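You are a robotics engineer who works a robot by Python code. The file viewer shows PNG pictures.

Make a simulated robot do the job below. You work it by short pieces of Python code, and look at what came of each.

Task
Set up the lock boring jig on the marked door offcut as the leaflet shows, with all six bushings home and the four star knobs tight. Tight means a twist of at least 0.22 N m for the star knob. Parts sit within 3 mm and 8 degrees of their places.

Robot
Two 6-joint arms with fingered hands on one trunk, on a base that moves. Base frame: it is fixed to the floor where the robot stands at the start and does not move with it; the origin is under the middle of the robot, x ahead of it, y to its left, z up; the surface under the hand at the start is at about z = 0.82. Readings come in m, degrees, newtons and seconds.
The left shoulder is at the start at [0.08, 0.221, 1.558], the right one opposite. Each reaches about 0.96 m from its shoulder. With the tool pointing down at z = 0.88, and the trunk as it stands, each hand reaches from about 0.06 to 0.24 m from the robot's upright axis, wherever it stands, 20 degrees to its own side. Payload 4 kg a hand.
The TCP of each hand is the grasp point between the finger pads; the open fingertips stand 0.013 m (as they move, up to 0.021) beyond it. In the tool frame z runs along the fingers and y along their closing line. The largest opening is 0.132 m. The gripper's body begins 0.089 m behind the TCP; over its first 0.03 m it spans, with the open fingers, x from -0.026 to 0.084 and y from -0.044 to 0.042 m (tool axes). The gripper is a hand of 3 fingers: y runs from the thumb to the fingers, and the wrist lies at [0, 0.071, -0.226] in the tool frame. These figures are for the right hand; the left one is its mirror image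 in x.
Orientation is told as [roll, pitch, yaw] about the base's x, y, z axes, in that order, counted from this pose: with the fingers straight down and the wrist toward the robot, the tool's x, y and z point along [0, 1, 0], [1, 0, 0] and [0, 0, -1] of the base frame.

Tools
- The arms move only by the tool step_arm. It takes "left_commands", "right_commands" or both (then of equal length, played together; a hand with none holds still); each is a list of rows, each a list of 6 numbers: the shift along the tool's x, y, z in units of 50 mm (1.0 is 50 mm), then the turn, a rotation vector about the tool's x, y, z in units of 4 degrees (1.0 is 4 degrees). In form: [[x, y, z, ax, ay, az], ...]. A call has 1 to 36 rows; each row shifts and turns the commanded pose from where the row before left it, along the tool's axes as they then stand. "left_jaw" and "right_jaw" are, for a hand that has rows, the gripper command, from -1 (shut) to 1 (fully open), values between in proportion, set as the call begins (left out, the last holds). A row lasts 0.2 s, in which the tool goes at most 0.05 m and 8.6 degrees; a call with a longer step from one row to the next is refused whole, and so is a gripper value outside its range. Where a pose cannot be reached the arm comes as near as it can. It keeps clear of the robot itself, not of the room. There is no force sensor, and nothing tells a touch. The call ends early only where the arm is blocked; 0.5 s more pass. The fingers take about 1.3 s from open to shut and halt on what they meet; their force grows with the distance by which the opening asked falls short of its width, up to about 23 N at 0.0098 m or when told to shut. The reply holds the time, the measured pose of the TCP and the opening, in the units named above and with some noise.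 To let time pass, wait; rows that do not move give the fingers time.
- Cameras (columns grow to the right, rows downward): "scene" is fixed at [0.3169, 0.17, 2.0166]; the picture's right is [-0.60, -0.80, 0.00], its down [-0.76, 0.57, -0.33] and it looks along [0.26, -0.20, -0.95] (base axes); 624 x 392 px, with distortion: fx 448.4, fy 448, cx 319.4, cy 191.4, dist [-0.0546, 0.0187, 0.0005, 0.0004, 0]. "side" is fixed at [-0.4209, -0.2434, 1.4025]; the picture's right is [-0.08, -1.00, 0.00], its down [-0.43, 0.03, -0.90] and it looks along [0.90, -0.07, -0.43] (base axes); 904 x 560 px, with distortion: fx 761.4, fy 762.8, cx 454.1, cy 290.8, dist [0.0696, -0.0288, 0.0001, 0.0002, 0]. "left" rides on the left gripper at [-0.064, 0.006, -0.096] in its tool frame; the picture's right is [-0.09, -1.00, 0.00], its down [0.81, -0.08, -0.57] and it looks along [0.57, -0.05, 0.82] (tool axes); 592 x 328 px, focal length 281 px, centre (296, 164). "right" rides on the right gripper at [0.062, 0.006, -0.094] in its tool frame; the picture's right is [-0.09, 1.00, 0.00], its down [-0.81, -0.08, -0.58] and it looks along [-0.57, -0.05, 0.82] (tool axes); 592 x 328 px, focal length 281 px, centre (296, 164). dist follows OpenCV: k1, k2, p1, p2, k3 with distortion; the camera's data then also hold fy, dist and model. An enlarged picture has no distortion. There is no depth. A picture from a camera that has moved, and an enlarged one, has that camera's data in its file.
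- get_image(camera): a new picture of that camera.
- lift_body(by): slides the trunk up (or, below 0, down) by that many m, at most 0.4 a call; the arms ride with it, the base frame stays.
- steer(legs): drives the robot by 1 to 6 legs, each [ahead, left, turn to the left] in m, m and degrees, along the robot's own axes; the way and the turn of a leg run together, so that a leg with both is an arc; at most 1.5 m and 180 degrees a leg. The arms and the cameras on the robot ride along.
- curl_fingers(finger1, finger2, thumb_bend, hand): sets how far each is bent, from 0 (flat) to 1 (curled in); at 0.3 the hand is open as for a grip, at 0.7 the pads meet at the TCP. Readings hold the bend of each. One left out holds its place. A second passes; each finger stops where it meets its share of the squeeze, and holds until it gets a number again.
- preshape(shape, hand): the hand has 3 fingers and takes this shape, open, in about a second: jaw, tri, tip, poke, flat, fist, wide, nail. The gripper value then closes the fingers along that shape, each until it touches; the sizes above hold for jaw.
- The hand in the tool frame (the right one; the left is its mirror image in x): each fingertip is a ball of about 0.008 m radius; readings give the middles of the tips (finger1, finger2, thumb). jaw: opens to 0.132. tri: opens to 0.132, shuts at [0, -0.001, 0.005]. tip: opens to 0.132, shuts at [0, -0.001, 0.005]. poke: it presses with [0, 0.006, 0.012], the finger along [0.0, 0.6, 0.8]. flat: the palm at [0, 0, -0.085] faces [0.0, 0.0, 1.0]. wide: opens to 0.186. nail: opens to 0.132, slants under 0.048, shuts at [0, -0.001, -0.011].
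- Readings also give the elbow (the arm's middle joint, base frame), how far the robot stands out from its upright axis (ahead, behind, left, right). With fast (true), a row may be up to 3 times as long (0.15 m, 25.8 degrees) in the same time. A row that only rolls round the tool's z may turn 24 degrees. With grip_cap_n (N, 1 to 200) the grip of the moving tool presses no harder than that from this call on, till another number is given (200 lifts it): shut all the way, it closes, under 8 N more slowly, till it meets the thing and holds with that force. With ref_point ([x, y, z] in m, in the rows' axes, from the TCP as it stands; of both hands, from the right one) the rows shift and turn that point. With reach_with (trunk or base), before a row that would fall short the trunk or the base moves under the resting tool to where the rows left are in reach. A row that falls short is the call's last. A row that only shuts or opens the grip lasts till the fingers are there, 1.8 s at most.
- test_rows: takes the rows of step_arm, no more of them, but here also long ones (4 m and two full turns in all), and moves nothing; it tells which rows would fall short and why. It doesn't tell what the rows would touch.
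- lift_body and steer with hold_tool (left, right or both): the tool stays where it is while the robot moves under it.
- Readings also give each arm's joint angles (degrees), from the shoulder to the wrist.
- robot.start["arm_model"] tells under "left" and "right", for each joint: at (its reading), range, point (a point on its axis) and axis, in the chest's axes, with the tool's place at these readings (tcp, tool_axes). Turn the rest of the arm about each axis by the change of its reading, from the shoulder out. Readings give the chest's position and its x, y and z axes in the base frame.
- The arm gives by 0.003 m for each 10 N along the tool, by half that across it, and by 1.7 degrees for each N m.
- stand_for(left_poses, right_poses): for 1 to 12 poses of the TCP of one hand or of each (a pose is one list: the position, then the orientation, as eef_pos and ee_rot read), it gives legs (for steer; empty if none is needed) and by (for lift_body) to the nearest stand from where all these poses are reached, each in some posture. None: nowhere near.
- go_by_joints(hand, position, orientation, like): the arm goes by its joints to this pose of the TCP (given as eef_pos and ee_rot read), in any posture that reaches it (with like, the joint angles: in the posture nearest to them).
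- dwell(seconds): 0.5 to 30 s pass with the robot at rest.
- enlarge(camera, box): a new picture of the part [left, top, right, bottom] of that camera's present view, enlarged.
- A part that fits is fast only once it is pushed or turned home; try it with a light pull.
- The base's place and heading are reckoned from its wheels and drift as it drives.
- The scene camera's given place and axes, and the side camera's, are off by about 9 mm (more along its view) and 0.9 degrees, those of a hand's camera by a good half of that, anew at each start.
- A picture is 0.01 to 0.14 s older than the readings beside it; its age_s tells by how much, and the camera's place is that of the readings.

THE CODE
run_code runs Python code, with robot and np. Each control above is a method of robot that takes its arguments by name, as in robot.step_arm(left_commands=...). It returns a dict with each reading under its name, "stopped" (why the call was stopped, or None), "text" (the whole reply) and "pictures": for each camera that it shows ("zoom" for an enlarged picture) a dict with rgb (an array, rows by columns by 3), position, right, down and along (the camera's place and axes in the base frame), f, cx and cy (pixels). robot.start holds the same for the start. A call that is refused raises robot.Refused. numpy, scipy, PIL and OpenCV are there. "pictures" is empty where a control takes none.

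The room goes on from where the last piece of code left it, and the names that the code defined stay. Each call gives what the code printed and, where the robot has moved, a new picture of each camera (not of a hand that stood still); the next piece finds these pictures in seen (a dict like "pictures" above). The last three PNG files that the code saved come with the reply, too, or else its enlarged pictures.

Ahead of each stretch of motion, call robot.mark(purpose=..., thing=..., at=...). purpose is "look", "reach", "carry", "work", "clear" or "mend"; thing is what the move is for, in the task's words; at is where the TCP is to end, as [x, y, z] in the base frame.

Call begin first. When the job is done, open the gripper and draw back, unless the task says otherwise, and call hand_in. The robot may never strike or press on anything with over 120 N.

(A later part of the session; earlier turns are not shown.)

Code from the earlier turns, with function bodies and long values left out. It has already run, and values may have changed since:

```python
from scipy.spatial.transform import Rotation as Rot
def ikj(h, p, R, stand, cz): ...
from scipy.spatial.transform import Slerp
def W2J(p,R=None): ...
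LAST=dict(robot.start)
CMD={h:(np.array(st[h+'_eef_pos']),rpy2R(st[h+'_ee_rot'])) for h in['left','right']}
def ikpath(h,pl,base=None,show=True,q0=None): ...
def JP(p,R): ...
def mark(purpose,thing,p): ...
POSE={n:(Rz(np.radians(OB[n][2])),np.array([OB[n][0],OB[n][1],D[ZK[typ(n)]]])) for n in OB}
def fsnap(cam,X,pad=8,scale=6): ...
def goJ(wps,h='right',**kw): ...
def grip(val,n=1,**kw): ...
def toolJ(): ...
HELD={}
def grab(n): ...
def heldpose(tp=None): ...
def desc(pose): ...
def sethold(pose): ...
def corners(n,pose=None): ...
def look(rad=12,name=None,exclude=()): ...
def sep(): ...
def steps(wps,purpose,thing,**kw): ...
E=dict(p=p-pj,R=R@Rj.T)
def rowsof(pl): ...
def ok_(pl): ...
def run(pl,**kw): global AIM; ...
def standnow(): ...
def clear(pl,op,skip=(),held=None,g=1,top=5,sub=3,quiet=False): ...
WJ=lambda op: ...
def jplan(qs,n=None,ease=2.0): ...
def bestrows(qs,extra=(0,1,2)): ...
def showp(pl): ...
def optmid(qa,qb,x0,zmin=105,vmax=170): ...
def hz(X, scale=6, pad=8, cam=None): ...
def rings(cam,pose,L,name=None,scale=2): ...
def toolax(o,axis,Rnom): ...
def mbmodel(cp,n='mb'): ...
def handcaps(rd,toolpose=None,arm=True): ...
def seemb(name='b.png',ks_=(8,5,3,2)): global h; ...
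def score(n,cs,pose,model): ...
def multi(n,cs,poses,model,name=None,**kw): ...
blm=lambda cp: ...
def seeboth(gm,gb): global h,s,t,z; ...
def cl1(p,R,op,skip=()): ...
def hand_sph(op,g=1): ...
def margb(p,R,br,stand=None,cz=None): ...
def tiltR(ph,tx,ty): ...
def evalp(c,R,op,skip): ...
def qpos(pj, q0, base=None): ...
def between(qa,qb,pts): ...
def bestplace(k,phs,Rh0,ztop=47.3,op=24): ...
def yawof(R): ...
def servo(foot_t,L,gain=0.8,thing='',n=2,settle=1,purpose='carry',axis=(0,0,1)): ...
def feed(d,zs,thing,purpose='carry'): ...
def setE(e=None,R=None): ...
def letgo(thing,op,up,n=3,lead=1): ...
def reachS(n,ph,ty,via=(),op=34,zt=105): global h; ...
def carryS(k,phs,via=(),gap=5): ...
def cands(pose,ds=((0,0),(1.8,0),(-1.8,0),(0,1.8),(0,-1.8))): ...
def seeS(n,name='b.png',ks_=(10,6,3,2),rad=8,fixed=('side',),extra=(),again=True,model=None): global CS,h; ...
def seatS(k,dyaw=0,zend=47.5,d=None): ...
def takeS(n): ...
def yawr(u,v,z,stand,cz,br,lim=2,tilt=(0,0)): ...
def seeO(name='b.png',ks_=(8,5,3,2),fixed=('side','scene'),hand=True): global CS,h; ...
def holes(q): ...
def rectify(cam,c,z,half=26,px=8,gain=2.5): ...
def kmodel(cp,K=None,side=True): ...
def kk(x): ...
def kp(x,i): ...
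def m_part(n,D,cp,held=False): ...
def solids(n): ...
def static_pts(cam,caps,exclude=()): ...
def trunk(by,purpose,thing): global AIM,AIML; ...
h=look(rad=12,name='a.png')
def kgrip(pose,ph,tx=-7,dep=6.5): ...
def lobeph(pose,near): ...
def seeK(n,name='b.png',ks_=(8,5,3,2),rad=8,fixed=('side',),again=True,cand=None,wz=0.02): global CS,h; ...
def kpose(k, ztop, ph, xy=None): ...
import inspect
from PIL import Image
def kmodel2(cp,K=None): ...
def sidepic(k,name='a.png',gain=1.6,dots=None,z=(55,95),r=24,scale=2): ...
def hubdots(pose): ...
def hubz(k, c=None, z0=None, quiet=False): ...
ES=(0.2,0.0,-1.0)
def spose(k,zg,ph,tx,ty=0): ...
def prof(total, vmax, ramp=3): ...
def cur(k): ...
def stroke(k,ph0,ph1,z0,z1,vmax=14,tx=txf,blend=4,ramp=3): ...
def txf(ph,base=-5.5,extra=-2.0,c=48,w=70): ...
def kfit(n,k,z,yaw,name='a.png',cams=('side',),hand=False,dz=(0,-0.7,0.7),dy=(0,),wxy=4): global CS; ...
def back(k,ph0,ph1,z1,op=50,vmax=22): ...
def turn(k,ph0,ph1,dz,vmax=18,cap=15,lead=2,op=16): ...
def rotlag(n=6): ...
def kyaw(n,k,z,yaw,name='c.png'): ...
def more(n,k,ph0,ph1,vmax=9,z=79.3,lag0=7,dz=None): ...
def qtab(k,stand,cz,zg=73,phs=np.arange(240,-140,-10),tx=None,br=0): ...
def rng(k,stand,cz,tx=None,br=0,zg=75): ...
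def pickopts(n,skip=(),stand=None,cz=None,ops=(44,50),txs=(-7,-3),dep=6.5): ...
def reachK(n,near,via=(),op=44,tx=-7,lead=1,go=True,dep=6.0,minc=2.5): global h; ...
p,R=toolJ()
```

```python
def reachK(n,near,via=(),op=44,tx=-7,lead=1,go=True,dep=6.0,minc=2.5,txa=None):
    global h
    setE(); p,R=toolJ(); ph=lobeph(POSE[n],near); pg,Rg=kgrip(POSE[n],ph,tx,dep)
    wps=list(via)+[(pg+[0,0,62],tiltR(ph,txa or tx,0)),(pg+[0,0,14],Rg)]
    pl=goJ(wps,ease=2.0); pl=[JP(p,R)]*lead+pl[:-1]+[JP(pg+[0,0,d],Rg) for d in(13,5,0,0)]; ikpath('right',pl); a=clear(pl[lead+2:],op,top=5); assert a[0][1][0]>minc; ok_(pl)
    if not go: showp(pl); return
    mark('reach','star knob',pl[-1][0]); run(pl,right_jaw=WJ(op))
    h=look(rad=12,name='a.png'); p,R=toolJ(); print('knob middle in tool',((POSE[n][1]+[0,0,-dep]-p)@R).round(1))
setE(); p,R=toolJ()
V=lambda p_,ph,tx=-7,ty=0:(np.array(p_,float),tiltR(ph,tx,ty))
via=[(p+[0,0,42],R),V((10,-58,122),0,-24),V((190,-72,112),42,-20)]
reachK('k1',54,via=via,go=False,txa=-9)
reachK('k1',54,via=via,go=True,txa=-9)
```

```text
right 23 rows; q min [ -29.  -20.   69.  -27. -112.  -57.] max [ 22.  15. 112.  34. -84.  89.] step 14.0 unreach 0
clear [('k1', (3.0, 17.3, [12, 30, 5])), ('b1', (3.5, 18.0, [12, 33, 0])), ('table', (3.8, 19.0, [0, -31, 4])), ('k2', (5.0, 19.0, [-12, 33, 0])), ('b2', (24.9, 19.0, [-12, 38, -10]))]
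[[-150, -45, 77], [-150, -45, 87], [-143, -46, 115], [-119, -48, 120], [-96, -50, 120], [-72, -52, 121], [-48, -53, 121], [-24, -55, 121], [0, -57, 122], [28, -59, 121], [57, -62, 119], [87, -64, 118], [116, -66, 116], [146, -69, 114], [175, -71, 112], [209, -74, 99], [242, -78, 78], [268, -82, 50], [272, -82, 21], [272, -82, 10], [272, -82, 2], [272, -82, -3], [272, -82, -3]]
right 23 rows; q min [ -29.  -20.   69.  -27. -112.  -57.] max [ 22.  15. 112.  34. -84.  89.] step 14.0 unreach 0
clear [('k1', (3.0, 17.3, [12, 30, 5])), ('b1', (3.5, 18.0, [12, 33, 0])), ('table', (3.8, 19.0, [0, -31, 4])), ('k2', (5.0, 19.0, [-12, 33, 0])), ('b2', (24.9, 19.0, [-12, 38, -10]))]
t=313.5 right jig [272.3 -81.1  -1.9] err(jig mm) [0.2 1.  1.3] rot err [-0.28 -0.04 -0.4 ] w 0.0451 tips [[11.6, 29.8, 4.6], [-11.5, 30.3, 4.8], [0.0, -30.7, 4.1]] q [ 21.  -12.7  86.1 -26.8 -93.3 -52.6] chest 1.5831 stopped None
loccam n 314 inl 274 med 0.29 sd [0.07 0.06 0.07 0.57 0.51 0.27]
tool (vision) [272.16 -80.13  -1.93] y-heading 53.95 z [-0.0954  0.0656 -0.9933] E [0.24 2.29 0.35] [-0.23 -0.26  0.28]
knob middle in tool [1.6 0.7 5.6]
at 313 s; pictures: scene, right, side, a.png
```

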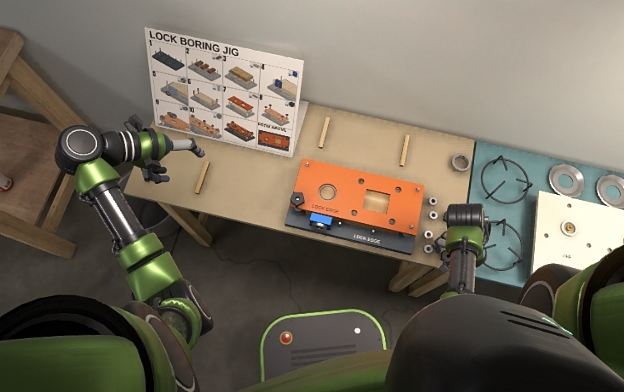

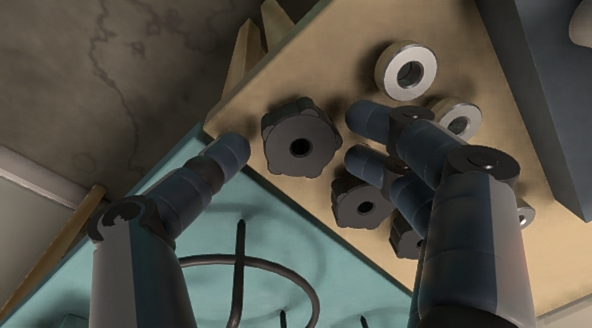

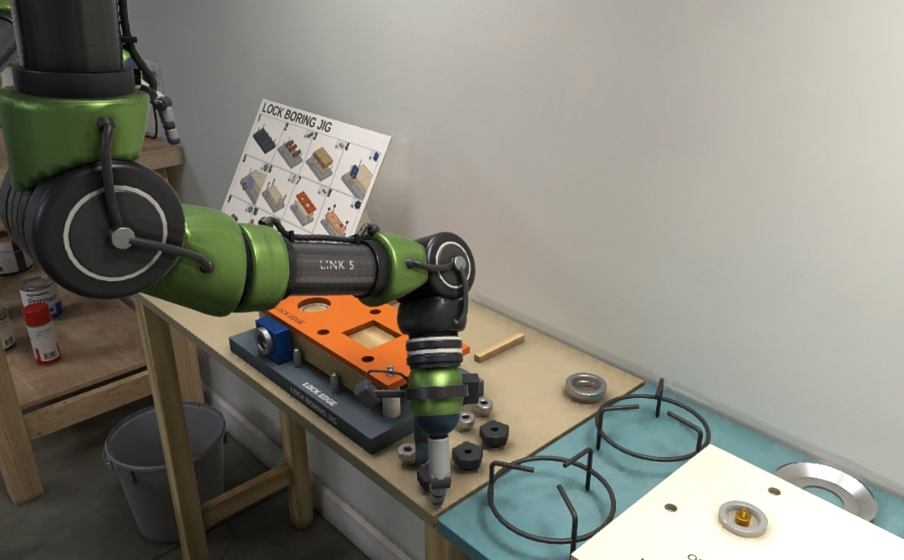

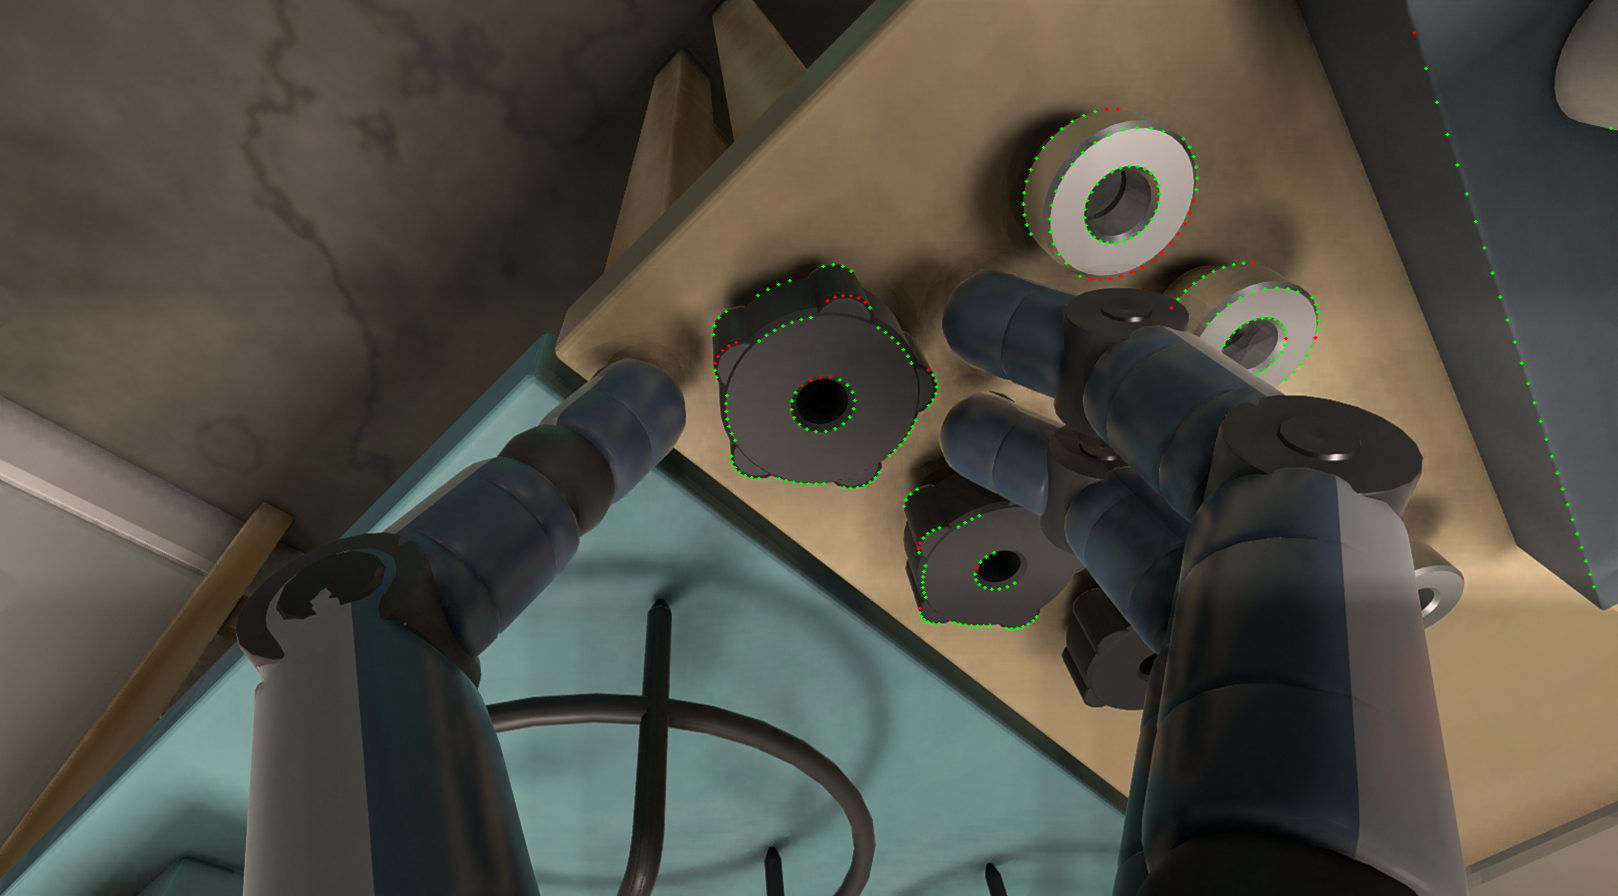

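```python
mark('reach','star knob',CMD['right'][0]); grip(WJ(16),1,grip_cap_n=15); print(sep())
q=seeK('k1',name='b.png'); grab('k1',q) if 'pose' in inspect.signature(grab).parameters else None
```

```text
t=314.7 right jig [272.3 -81.3  -2.2] err(jig mm) [ 0.1 -1.2 -0.3] rot err [-0.01  0.19 -0.3 ] w 0.0271 tips [[11.5, 21.0, 5.0], [-12.3, 20.6, 4.9], [-0.8, -21.0, 3.9]] q [ 21.  -12.7  86.  -26.8 -93.2 -52.5] chest 1.5831 stopped None
41.8
loccam n 221 inl 194 med 0.28 sd [0.1  0.07 0.1  0.68 0.71 0.31]
tool (vision) [272.13 -80.35  -2.19] y-heading 53.93 z [-0.0953  0.0656 -0.9933] E [0.22 2.06 0.1 ] [-0.23 -0.27  0.26]
[np.float64(0.8), np.float64(0.8), np.float64(0.66), np.float64(0.41), np.float64(0.35)]
k1 at [269.14 -80.56  -0.92] tilt/yaw(deg about u,v,z) [ 0.07 -0.19 -2.21] ['68/84 med 0.50', '17/25 med 0.30'] sd [0.02 0.03 0.05 2.48 3.23 2.67]
bottom [269.21 -80.54 -22.92]
at 315 s; pictures: scene, right, side, b.png
```

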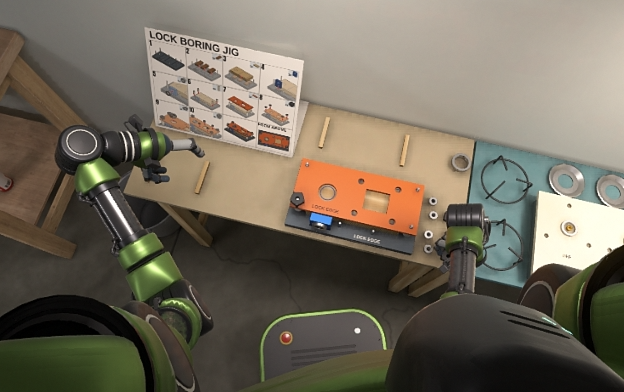

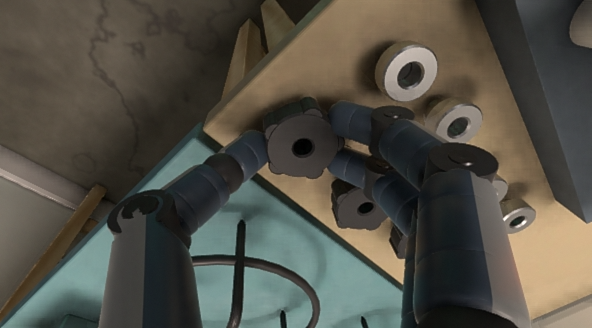

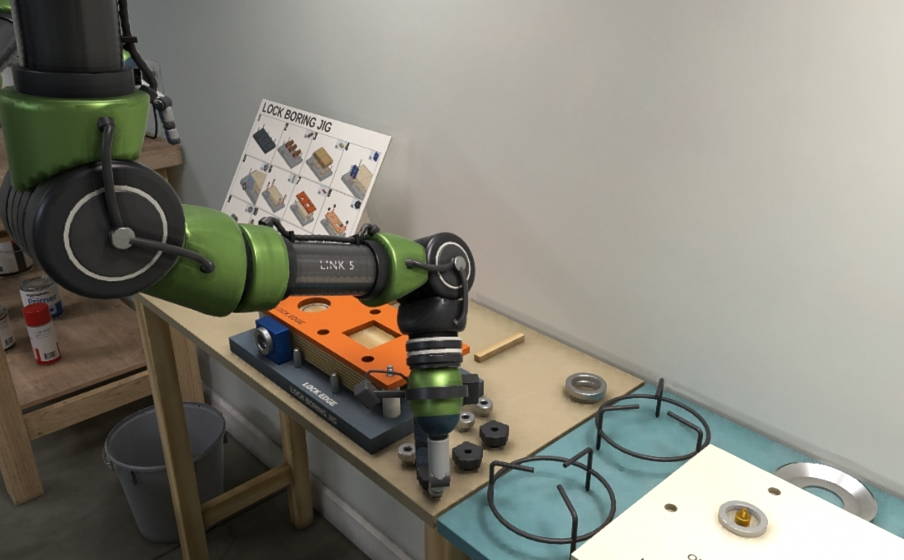

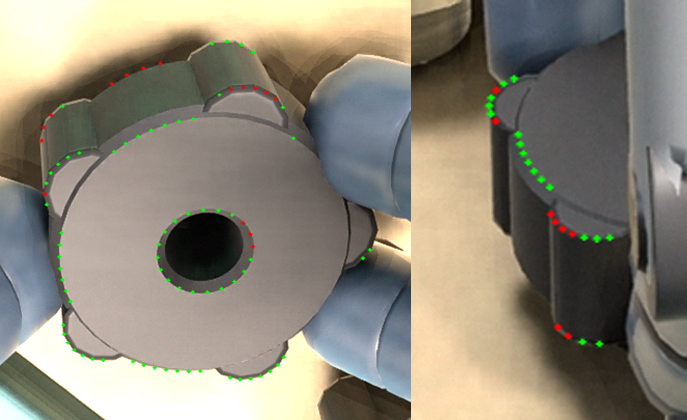

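```python
POSE['k1']=q; grab('k1'); print(HELD['t'].round(2))
def carryK(k,ph,via,zb=76,go=True,e=ES):
    n=HELD['n']; p,R=toolJ(); up=[JP(p+[0,0,d],R) for d in(3,12)]; sv=CMD['right']; e_old=dict(E)
    pe,Re=kpose(k,zb+22,ph)
    CMD['right']=up[-1]; pl=up+goJ([(p+[0,0,62],R)]+list(via)+[(pe+[0,0,24],Re),(pe,Re)],ease=1.5); CMD['right']=sv; pl+=[pl[-1]]
    ikpath('right',pl); a=clear(pl[2:],30,held=n); assert a[0][1][0]>2; ok_(pl)
    if not go: showp(pl); return
    # blend the arm's small offset over to the one that holds at the studs
    de=np.array(e)-E['p']; pl=[(lambda pr:JP(pr[0]-de*min(1,i/(len(pl)-5)),pr[1]))(W2J(*a)) for i,a in enumerate(pl)]
    mark('carry','star knob',pl[-1][0]); run(pl); setE(e,E['R']); POSE[n]=heldpose()
via=[V((215,-52,118),78,-9),V((20,10,122),150,-7)]
carryK('BL',212,via,go=False)
```

```text
[ 1.93  2.43 -0.99]
right 29 rows; q min [ -27.  -15.   64.  -32. -104. -163.] max [ 21.  20. 108. -10. -52. -53.] step 8.0 unreach 0
clear [('stud3', (8.8, 26.0, 'held')), ('k2', (17.6, 0.0, [-12, 23, 5])), ('o', (18.7, 25.0, 'held')), ('b1', (22.6, 0.0, [12, 23, 5])), ('table', (25.2, 0.0, 'held'))]
[[272, -80, 1], [272, -80, 10], [272, -80, 23], [267, -78, 61], [251, -70, 81], [235, -62, 97], [219, -54, 112], [202, -48, 118], [183, -42, 119], [165, -36, 119], [147, -30, 119], [128, -24, 120], [110, -19, 120], [92, -13, 121], [73, -7, 121], [55, -1, 121], [37, 5, 122], [18, 10, 122], [0, 16, 122], [-19, 21, 122], [-38, 27, 122], [-57, 32, 121], [-76, 38, 121], [-94, 43, 121], [-113, 49, 121], [-132, 54, 121], [-150, 60, 109], [-153, 60, 97], [-153, 60, 97]]
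at 315 s; pictures: scene, side
```

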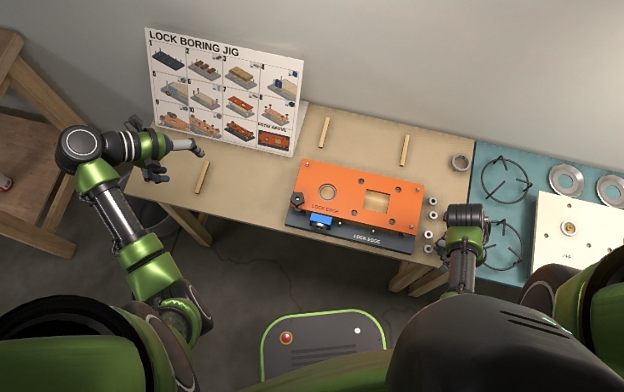

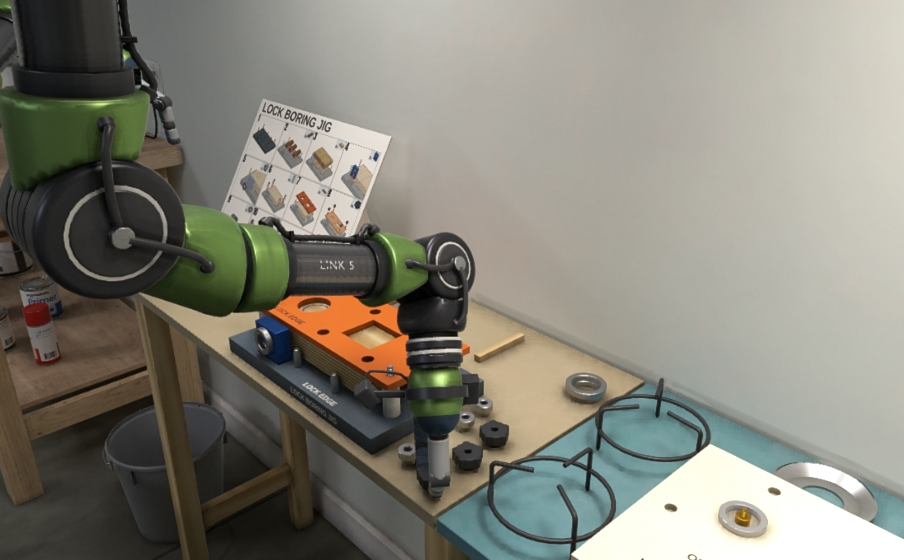

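```python
def seeK(n,name='b.png',ks_=(8,5,3,2),rad=8,fixed=('side',),again=True,cand=None,wz=0.02):
    global h,CS
    if again: h=look(rad=rad,exclude=(n,))
    CS=[hz(corners(n),scale=4,pad=6,cam=h)]+[fsnap(c,corners(n),pad=12,scale=6) for c in fixed]
    CS=[dict(c,rgb=np.clip(c['rgb']*2.0,0,255).astype(np.uint8)) for c in CS]
    q=multi(n,CS,cand or cands(POSE[n],((0,0),(1.2,0),(-1.2,0),(0,1.2),(0,-1.2))),kmodel2,name,ks_=ks_,w=(0.2,0.2,0.2,0.02,0.02,wz)); print('bottom',(q[1]-22*q[0][:,2]).round(2)); return q
carryK('BL',212,via,go=True,e=(-0.6,0.4,-0.3))
print(desc(POSE['k1'])); q=seeK('k1'); c,im=sidepic('BL',dots=hubdots(q),scale=3,z=(55,100))
```

```text
right 29 rows; q min [ -27.  -15.   64.  -32. -104. -163.] max [ 21.  20. 108. -10. -52. -53.] step 8.0 unreach 0
clear [('stud3', (8.8, 26.0, 'held')), ('k2', (17.6, 0.0, [-12, 23, 5])), ('o', (18.7, 25.0, 'held')), ('b1', (22.6, 0.0, [12, 23, 5])), ('table', (25.2, 0.0, 'held'))]
t=321.0 right jig [-151.6   59.7   97.4] err(jig mm) [ 0.4 -2.3  0.2] rot err [ 0.01  0.28 -0.45] w 0.0262 tips [[11.5, 21.0, 5.0], [-12.2, 19.5, 5.4], [-0.8, -21.0, 3.9]] q [ -26.8   19.3   65.8   -9.8  -52.8 -162.1] chest 1.5828 stopped None
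at [-150.    59.4   98. ] tilt/yaw(deg about u,v,z) [  0.    -0.   155.84]
loccam n 109 inl 74 med 0.45 sd [0.38 0.12 0.16 0.87 2.06 0.79]
tool (vision) [-151.99   59.57   96.69] y-heading -147.98 z [ 0.0489 -0.1071 -0.993 ] E [ 0.26 -0.36 -0.33] [-0.82  0.79  0.18]
[np.float64(0.66), np.float64(0.66), np.float64(0.65), np.float64(0.56), np.float64(0.54)]
k1 at [-149.04   59.29   98.29] tilt/yaw(deg about u,v,z) [ -0.86   1.9  155.66] ['67/86 med 0.46', '23/48 med 0.58'] sd [0.03 0.02 0.05 3.12 2.17 3.04]
bottom [-148.92   58.72   76.29]
at 321 s; pictures: scene, right, side, b.png, a.png
```

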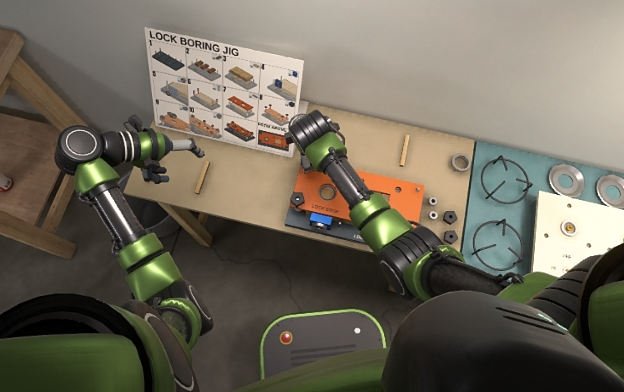

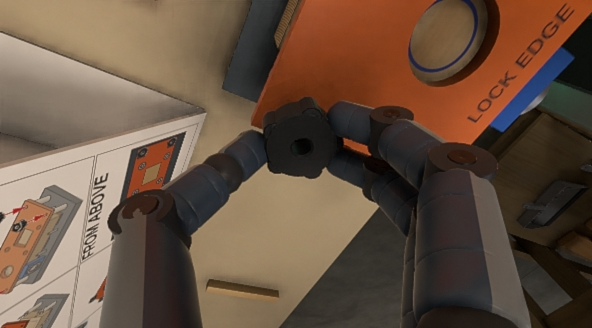

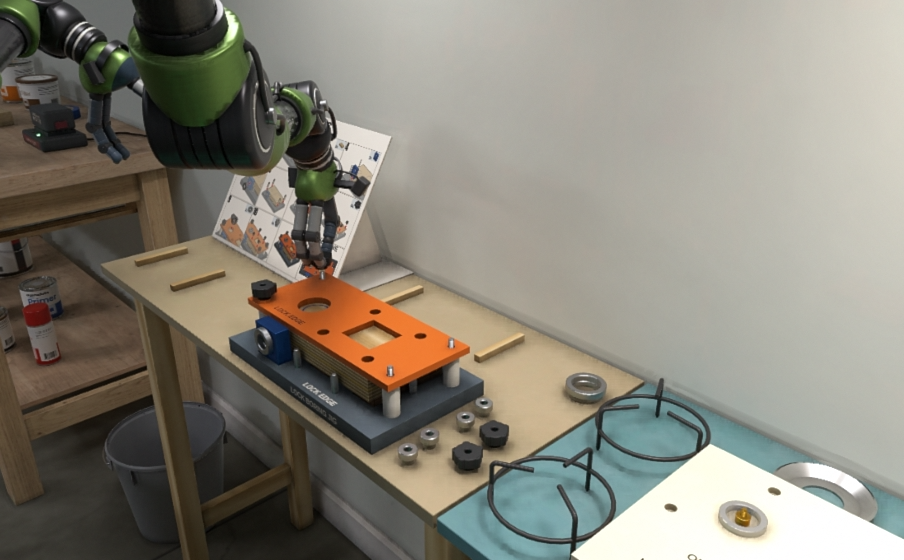

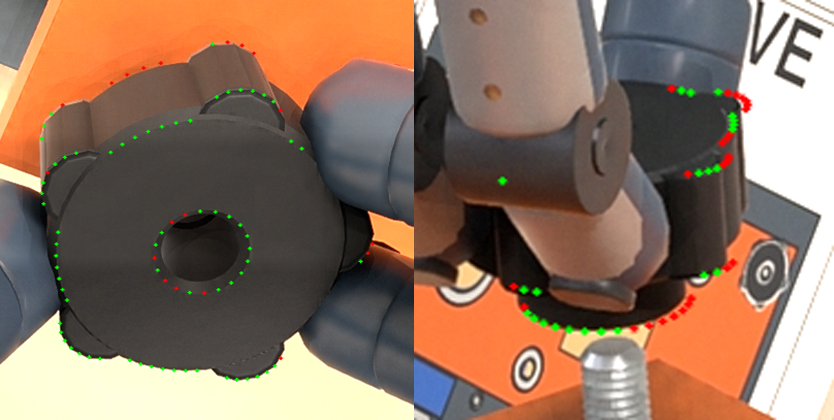

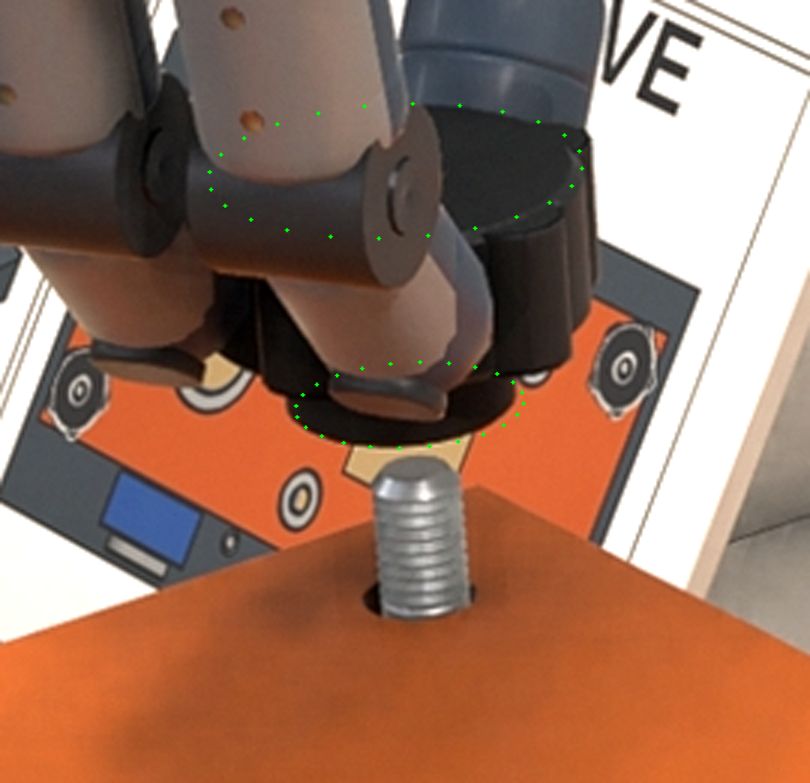

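```python
def seat(k,d,zb,to=60.8):
    p,R=toolJ(); d=np.array(d,float)
    W=[(p+np.r_[d*f,z-zb],R) for f,z in((0.6,zb-2),(1,72),(1,70),(1,67.5),(1,64.8),(1,62.5),(1,to),(1,to))]
    return steps(W,'carry','star knob')
sethold(q); seat('BL',(-0.2,0.95),76.2)
c,im=sidepic('BL',scale=3); hubz('BL',c); print(sep()); q=kfit('k1','BL',84.7,155.7,name='b.png')
```

```text
in hand [ 2.33  1.98 -1.41] [-83.8 156.7   7.5]
t=323.0 right jig [-154.5   62.    83. ] err(jig mm) [-2.3  1.5  1.7] rot err [ 0.68 -0.72 -0.47] w 0.0265 tips [[11.4, 23.3, 5.1], [-12.1, 21.0, 4.9], [-0.5, -20.5, 3.3]] q [ -26.8   20.3   61.7  -10.3  -49.7 -161.5] chest 1.5826 stopped None
hub bottom z 62.75 (score 18)
42.65
[np.float64(0.84), np.float64(0.82), np.float64(0.82)]
k1 at [-150.04   59.47   84.55] tilt/yaw(deg about u,v,z) [  1.88   0.37 154.02] ['39/45 med 0.26'] sd [0.21 0.14 0.12 2.78 2.6  9.42]
at 323 s; pictures: scene, right, side, a.png, b.png
```

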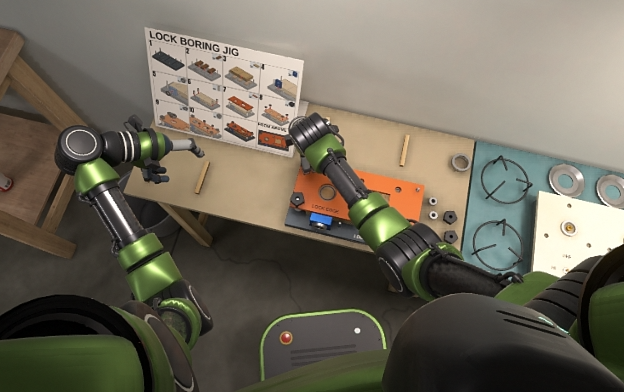

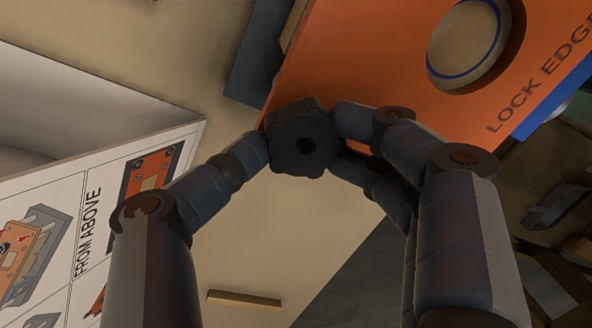

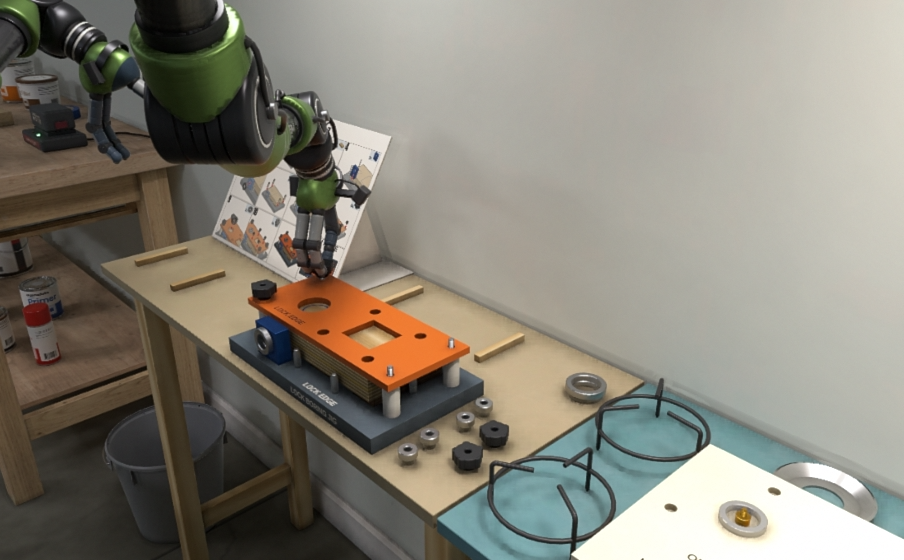

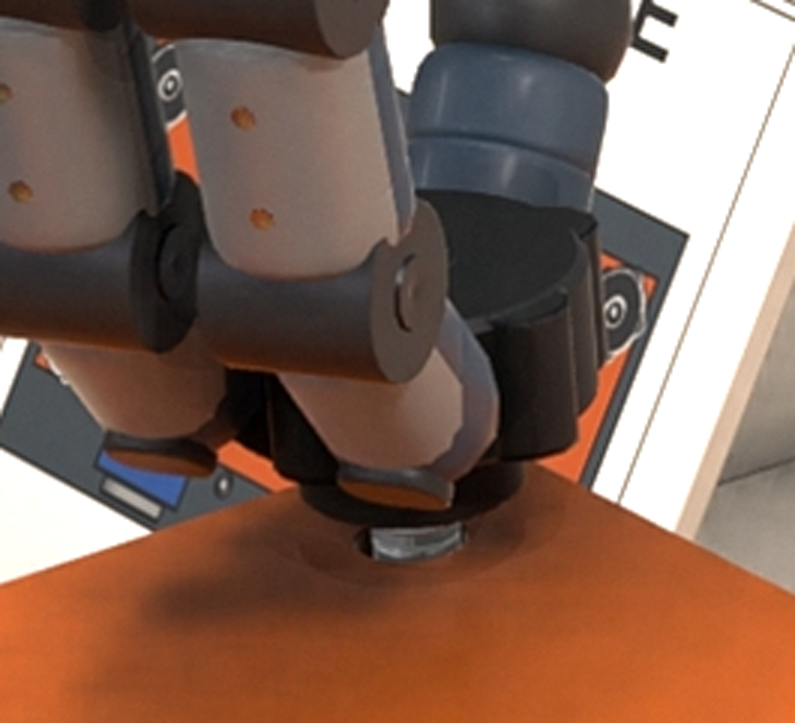

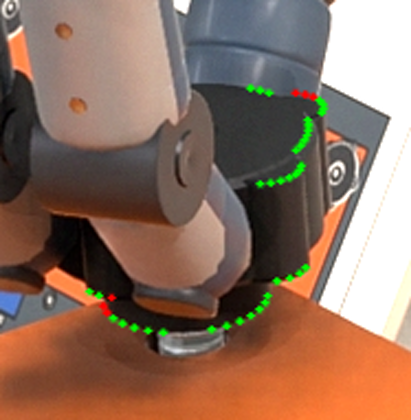

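```python
HELD.clear(); setE(ES); g,ph=cur('BL'); print(g,ph)
W=stroke('BL',212,-76,g[2],g[2]-0.8,vmax=18,tx=txf,blend=6); pl=[JP(*a) for a in W]; ikpath('right',pl); print(robot.test_rows(right_commands=rowsof(pl))['text']); clear(pl,50,skip=('k1',),top=12)
Image.fromarray(np.zeros((8,8,3),np.uint8)).save('a.png')
```

```text
[-151.2751   60.1325   75.7228] -148.0
right 18 rows; q min [ -30.   21.   16.  -35.  -95. -154.] max [-20.  46.  60.  35. -50. 105.] step 21.0 unreach 0
every row is in reach
right fingertips at the last pose, as now bent (base frame): [[0.687, -0.13, 0.922], [0.669, -0.114, 0.922], [0.704, -0.089, 0.92]]
clear [('o', (6.0, 9.0, [0, -34, 4])), ('w', (16.1, 9.0, [0, -34, 4])), ('stud3', (22.4, 7.3, [0, -34, 4])), ('S4', (25.0, 8.3, [0, -34, 4])), ('k4', (28.1, 11.7, [0, -49, -29])), ('pins', (37.4, 10.7, [0, -34, 4])), ('leaflet', (41.9, 1.7, [0, -57, -45])), ('stud2', (46.1, 11.7, [0, -49, -29])), ('S3', (53.9, 11.7, [0, -40, -9])), ('c2', (54.1, 7.3, [0, -34, 4])), ('base', (63.3, 10.0, [0, -34, 4])), ('bl', (81.9, 10.7, [0, -53, -37]))]
at 323 s; pictures: scene, side, a.png
```

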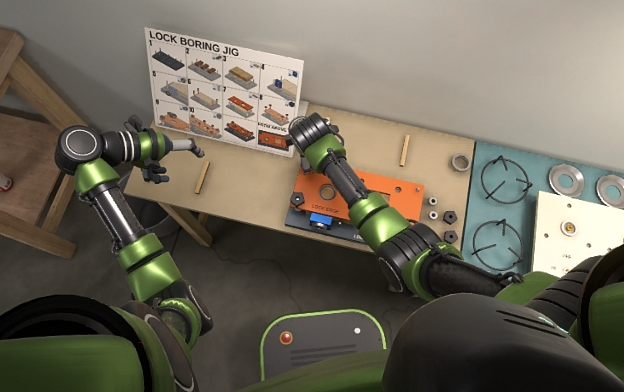

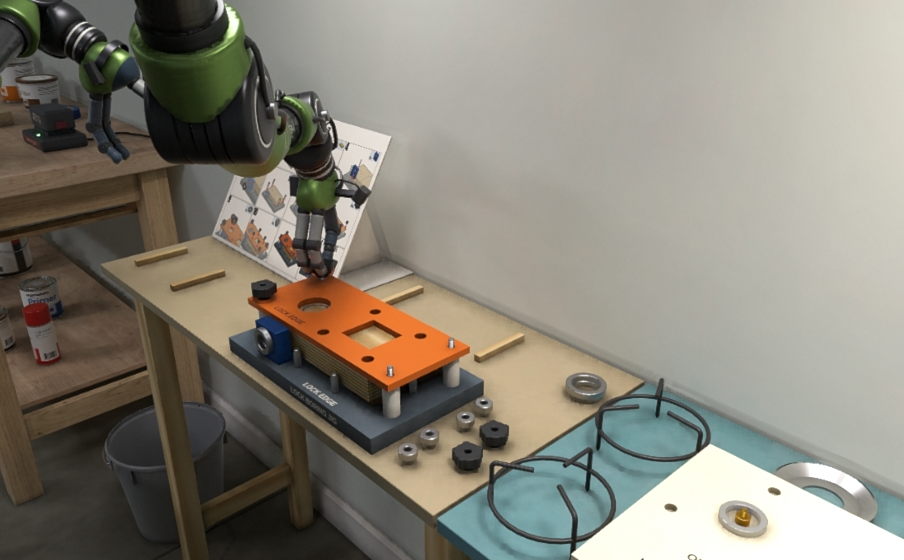

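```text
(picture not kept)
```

```python
W=stroke('BL',212,-76,g[2],g[2]-1.0,vmax=15,tx=txf,blend=6); r=steps(W,'work','star knob',fast=True)
q=kfit('k1','BL',83.6,154-288+7,name='a.png'); zt=q[1][2]; y=kyaw('k1','BL',zt,-76+90+7); print('lag',y-(-76+90))
```

```text
t=327.9 right jig [-151.8   58.3   80.8] err(jig mm) [-0.9 -0.5  1.1] rot err [-0.33  0.11 -0.09] w 0.0265 tips [[11.6, 21.2, 4.8], [-12.2, 21.0, 5.4], [0.2, -21.0, 4.1]] q [-20.9  24.   55.5  33.9 -67.  105.9] chest 1.5832 stopped None
[np.float64(0.68), np.float64(0.66), np.float64(0.61)]
k1 at [-149.94   59.56   83.34] tilt/yaw(deg about u,v,z) [   0.01   -0.01 -130.88] ['40/59 med 0.52'] sd [ 0.22  0.14  0.12  2.86  2.96 15.79]
knob yaw 11.3 lag -9.7 score 0.69 [-150.8   60.9   83.6]
lag -2.7193533050697827
at 328 s; pictures: scene, right, side, a.png, c.png
```

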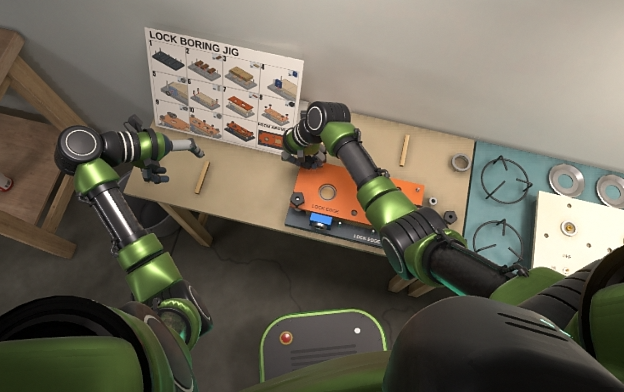

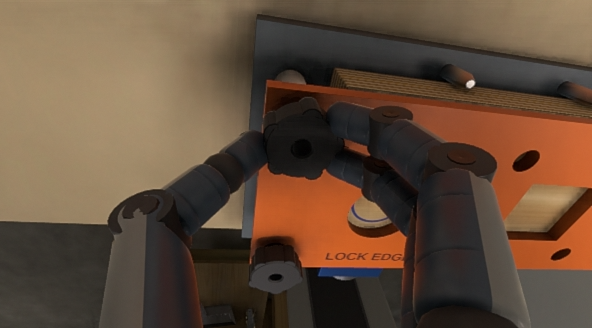

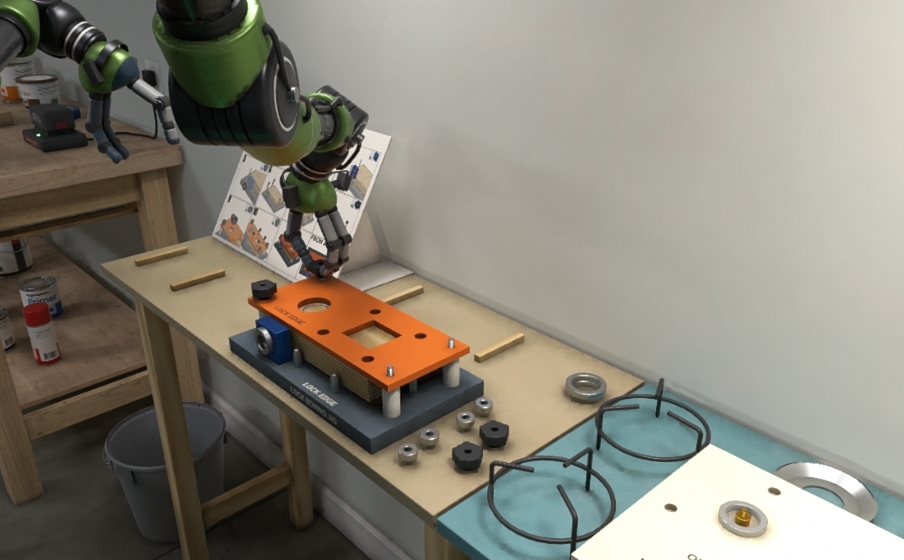

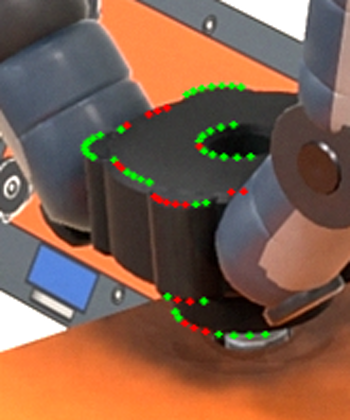

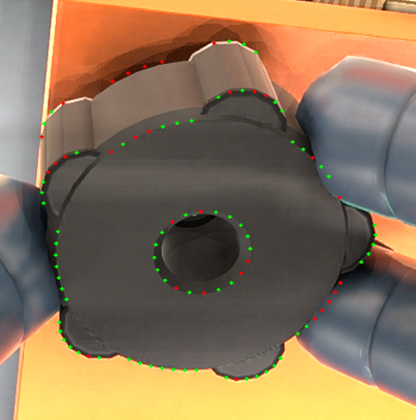

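```python
zt=83.45; LOG=[]
for i in range(2):
    back('BL',-76,212,zt-7.0,vmax=20)
    turn('BL',212,-76,1.3,vmax=17)
    q=kfit('k1','BL',zt-1.0,14,name='a.png',dy=(0,6)); LOG.append(q[1][2]); assert abs(q[1][2]-(zt-1.0))<0.45; zt-=1.0
y=kyaw('k1','BL',zt,-76+90+3); print('lag',y-(-76+90),LOG)
```

```text
t=333.7 right jig [-151.    63.2   83.5] err(jig mm) [-0.1  3.1  2.1] rot err [-0.25 -0.15 -0.56] w 0.0501 tips [[12.3, 33.3, 5.4], [-12.3, 33.1, 5.2], [-0.4, -34.0, 3.4]] q [ -26.7   19.4   62.9  -10.4  -49.3 -161.5] chest 1.5833 stopped None
t=339.1 right jig [-152.6   58.4   82. ] err(jig mm) [-1.7 -0.3  1.9] rot err [-0.46 -0.23 -0.31] w 0.0267 tips [[11.7, 21.4, 5.0], [-12.2, 20.1, 4.9], [-0.2, -22.0, 4.0]] q [-20.9  24.   55.8  33.6 -67.1 106.4] chest 1.5842 stopped None
[np.float64(0.76), np.float64(0.76), np.float64(0.75), np.float64(0.73), np.float64(0.7), np.float64(0.7)]
k1 at [-150.     59.65   82.46] tilt/yaw(deg about u,v,z) [-0.05 -0.73 14.39] ['47/63 med 0.58'] sd [ 0.22  0.14  0.12  2.64  3.22 11.21]
t=344.1 right jig [-151.2   62.3   82.4] err(jig mm) [-0.3  2.2  2. ] rot err [-0.41  0.1  -0.49] w 0.0505 tips [[12.6, 33.3, 4.9], [-12.2, 33.7, 5.2], [-0.3, -33.8, 3.6]] q [ -26.6   19.3   63.   -10.1  -49.1 -161.6] chest 1.5837 stopped None
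t=349.6 right jig [-152.    57.4   80.6] err(jig mm) [-1.1 -1.3  1.5] rot err [-0.55  0.16 -0.11] w 0.0281 tips [[12.3, 21.3, 5.7], [-11.1, 19.5, 4.5], [0.4, -22.6, 3.1]] q [-20.9  24.   55.4  33.9 -66.8 105.9] chest 1.5837 stopped None
[np.float64(0.79), np.float64(0.77), np.float64(0.77), np.float64(0.77), np.float64(0.76), np.float64(0.74)]
k1 at [-150.02   59.61   81.53] tilt/yaw(deg about u,v,z) [ 0.55  0.46 15.44] ['51/66 med 0.38'] sd [ 0.22  0.14  0.12  3.1   2.6  15.58]
Traceback (most recent call last):
  File "code211", line 6, in <module>
    y=kyaw('k1','BL',zt,-76+90+3); print('lag',y-(-76+90),LOG)
  File "code193", line 10, in kyaw
    q=multi(n,[c],[(Rz(np.radians(yaw+b)),np.r_[np.array(ST[k])+d,z]) for b in range(-12,60,12) for d in((0,0),(1,1),(-1,1),(1,-1),(-1,-1))],kmodel,name,ks_=(10,6,3,2),w=(0.3,0.3,0.4,0.1,0.1,0.002))
  File "code132", line 13, in multi
    with contextlib.redirect_stdout(io.StringIO()): q=locpart(n,cs,g,model=model,**kw)
                                                      ~~~~~~~^^^^^^^^^^^^^^^^^^^^^^^^^
  File "code35", line 26, in locpart
    cov=np.linalg.inv(sol.jac.T@sol.jac)*0.5**2; ims=[]; info=[]
        ~~~~~~~~~~~~~^^^^^^^^^^^^^^^^^^^
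numpy.linalg.LinAlgError: Singular matrix
at 350 s; pictures: scene, side, a.png
```

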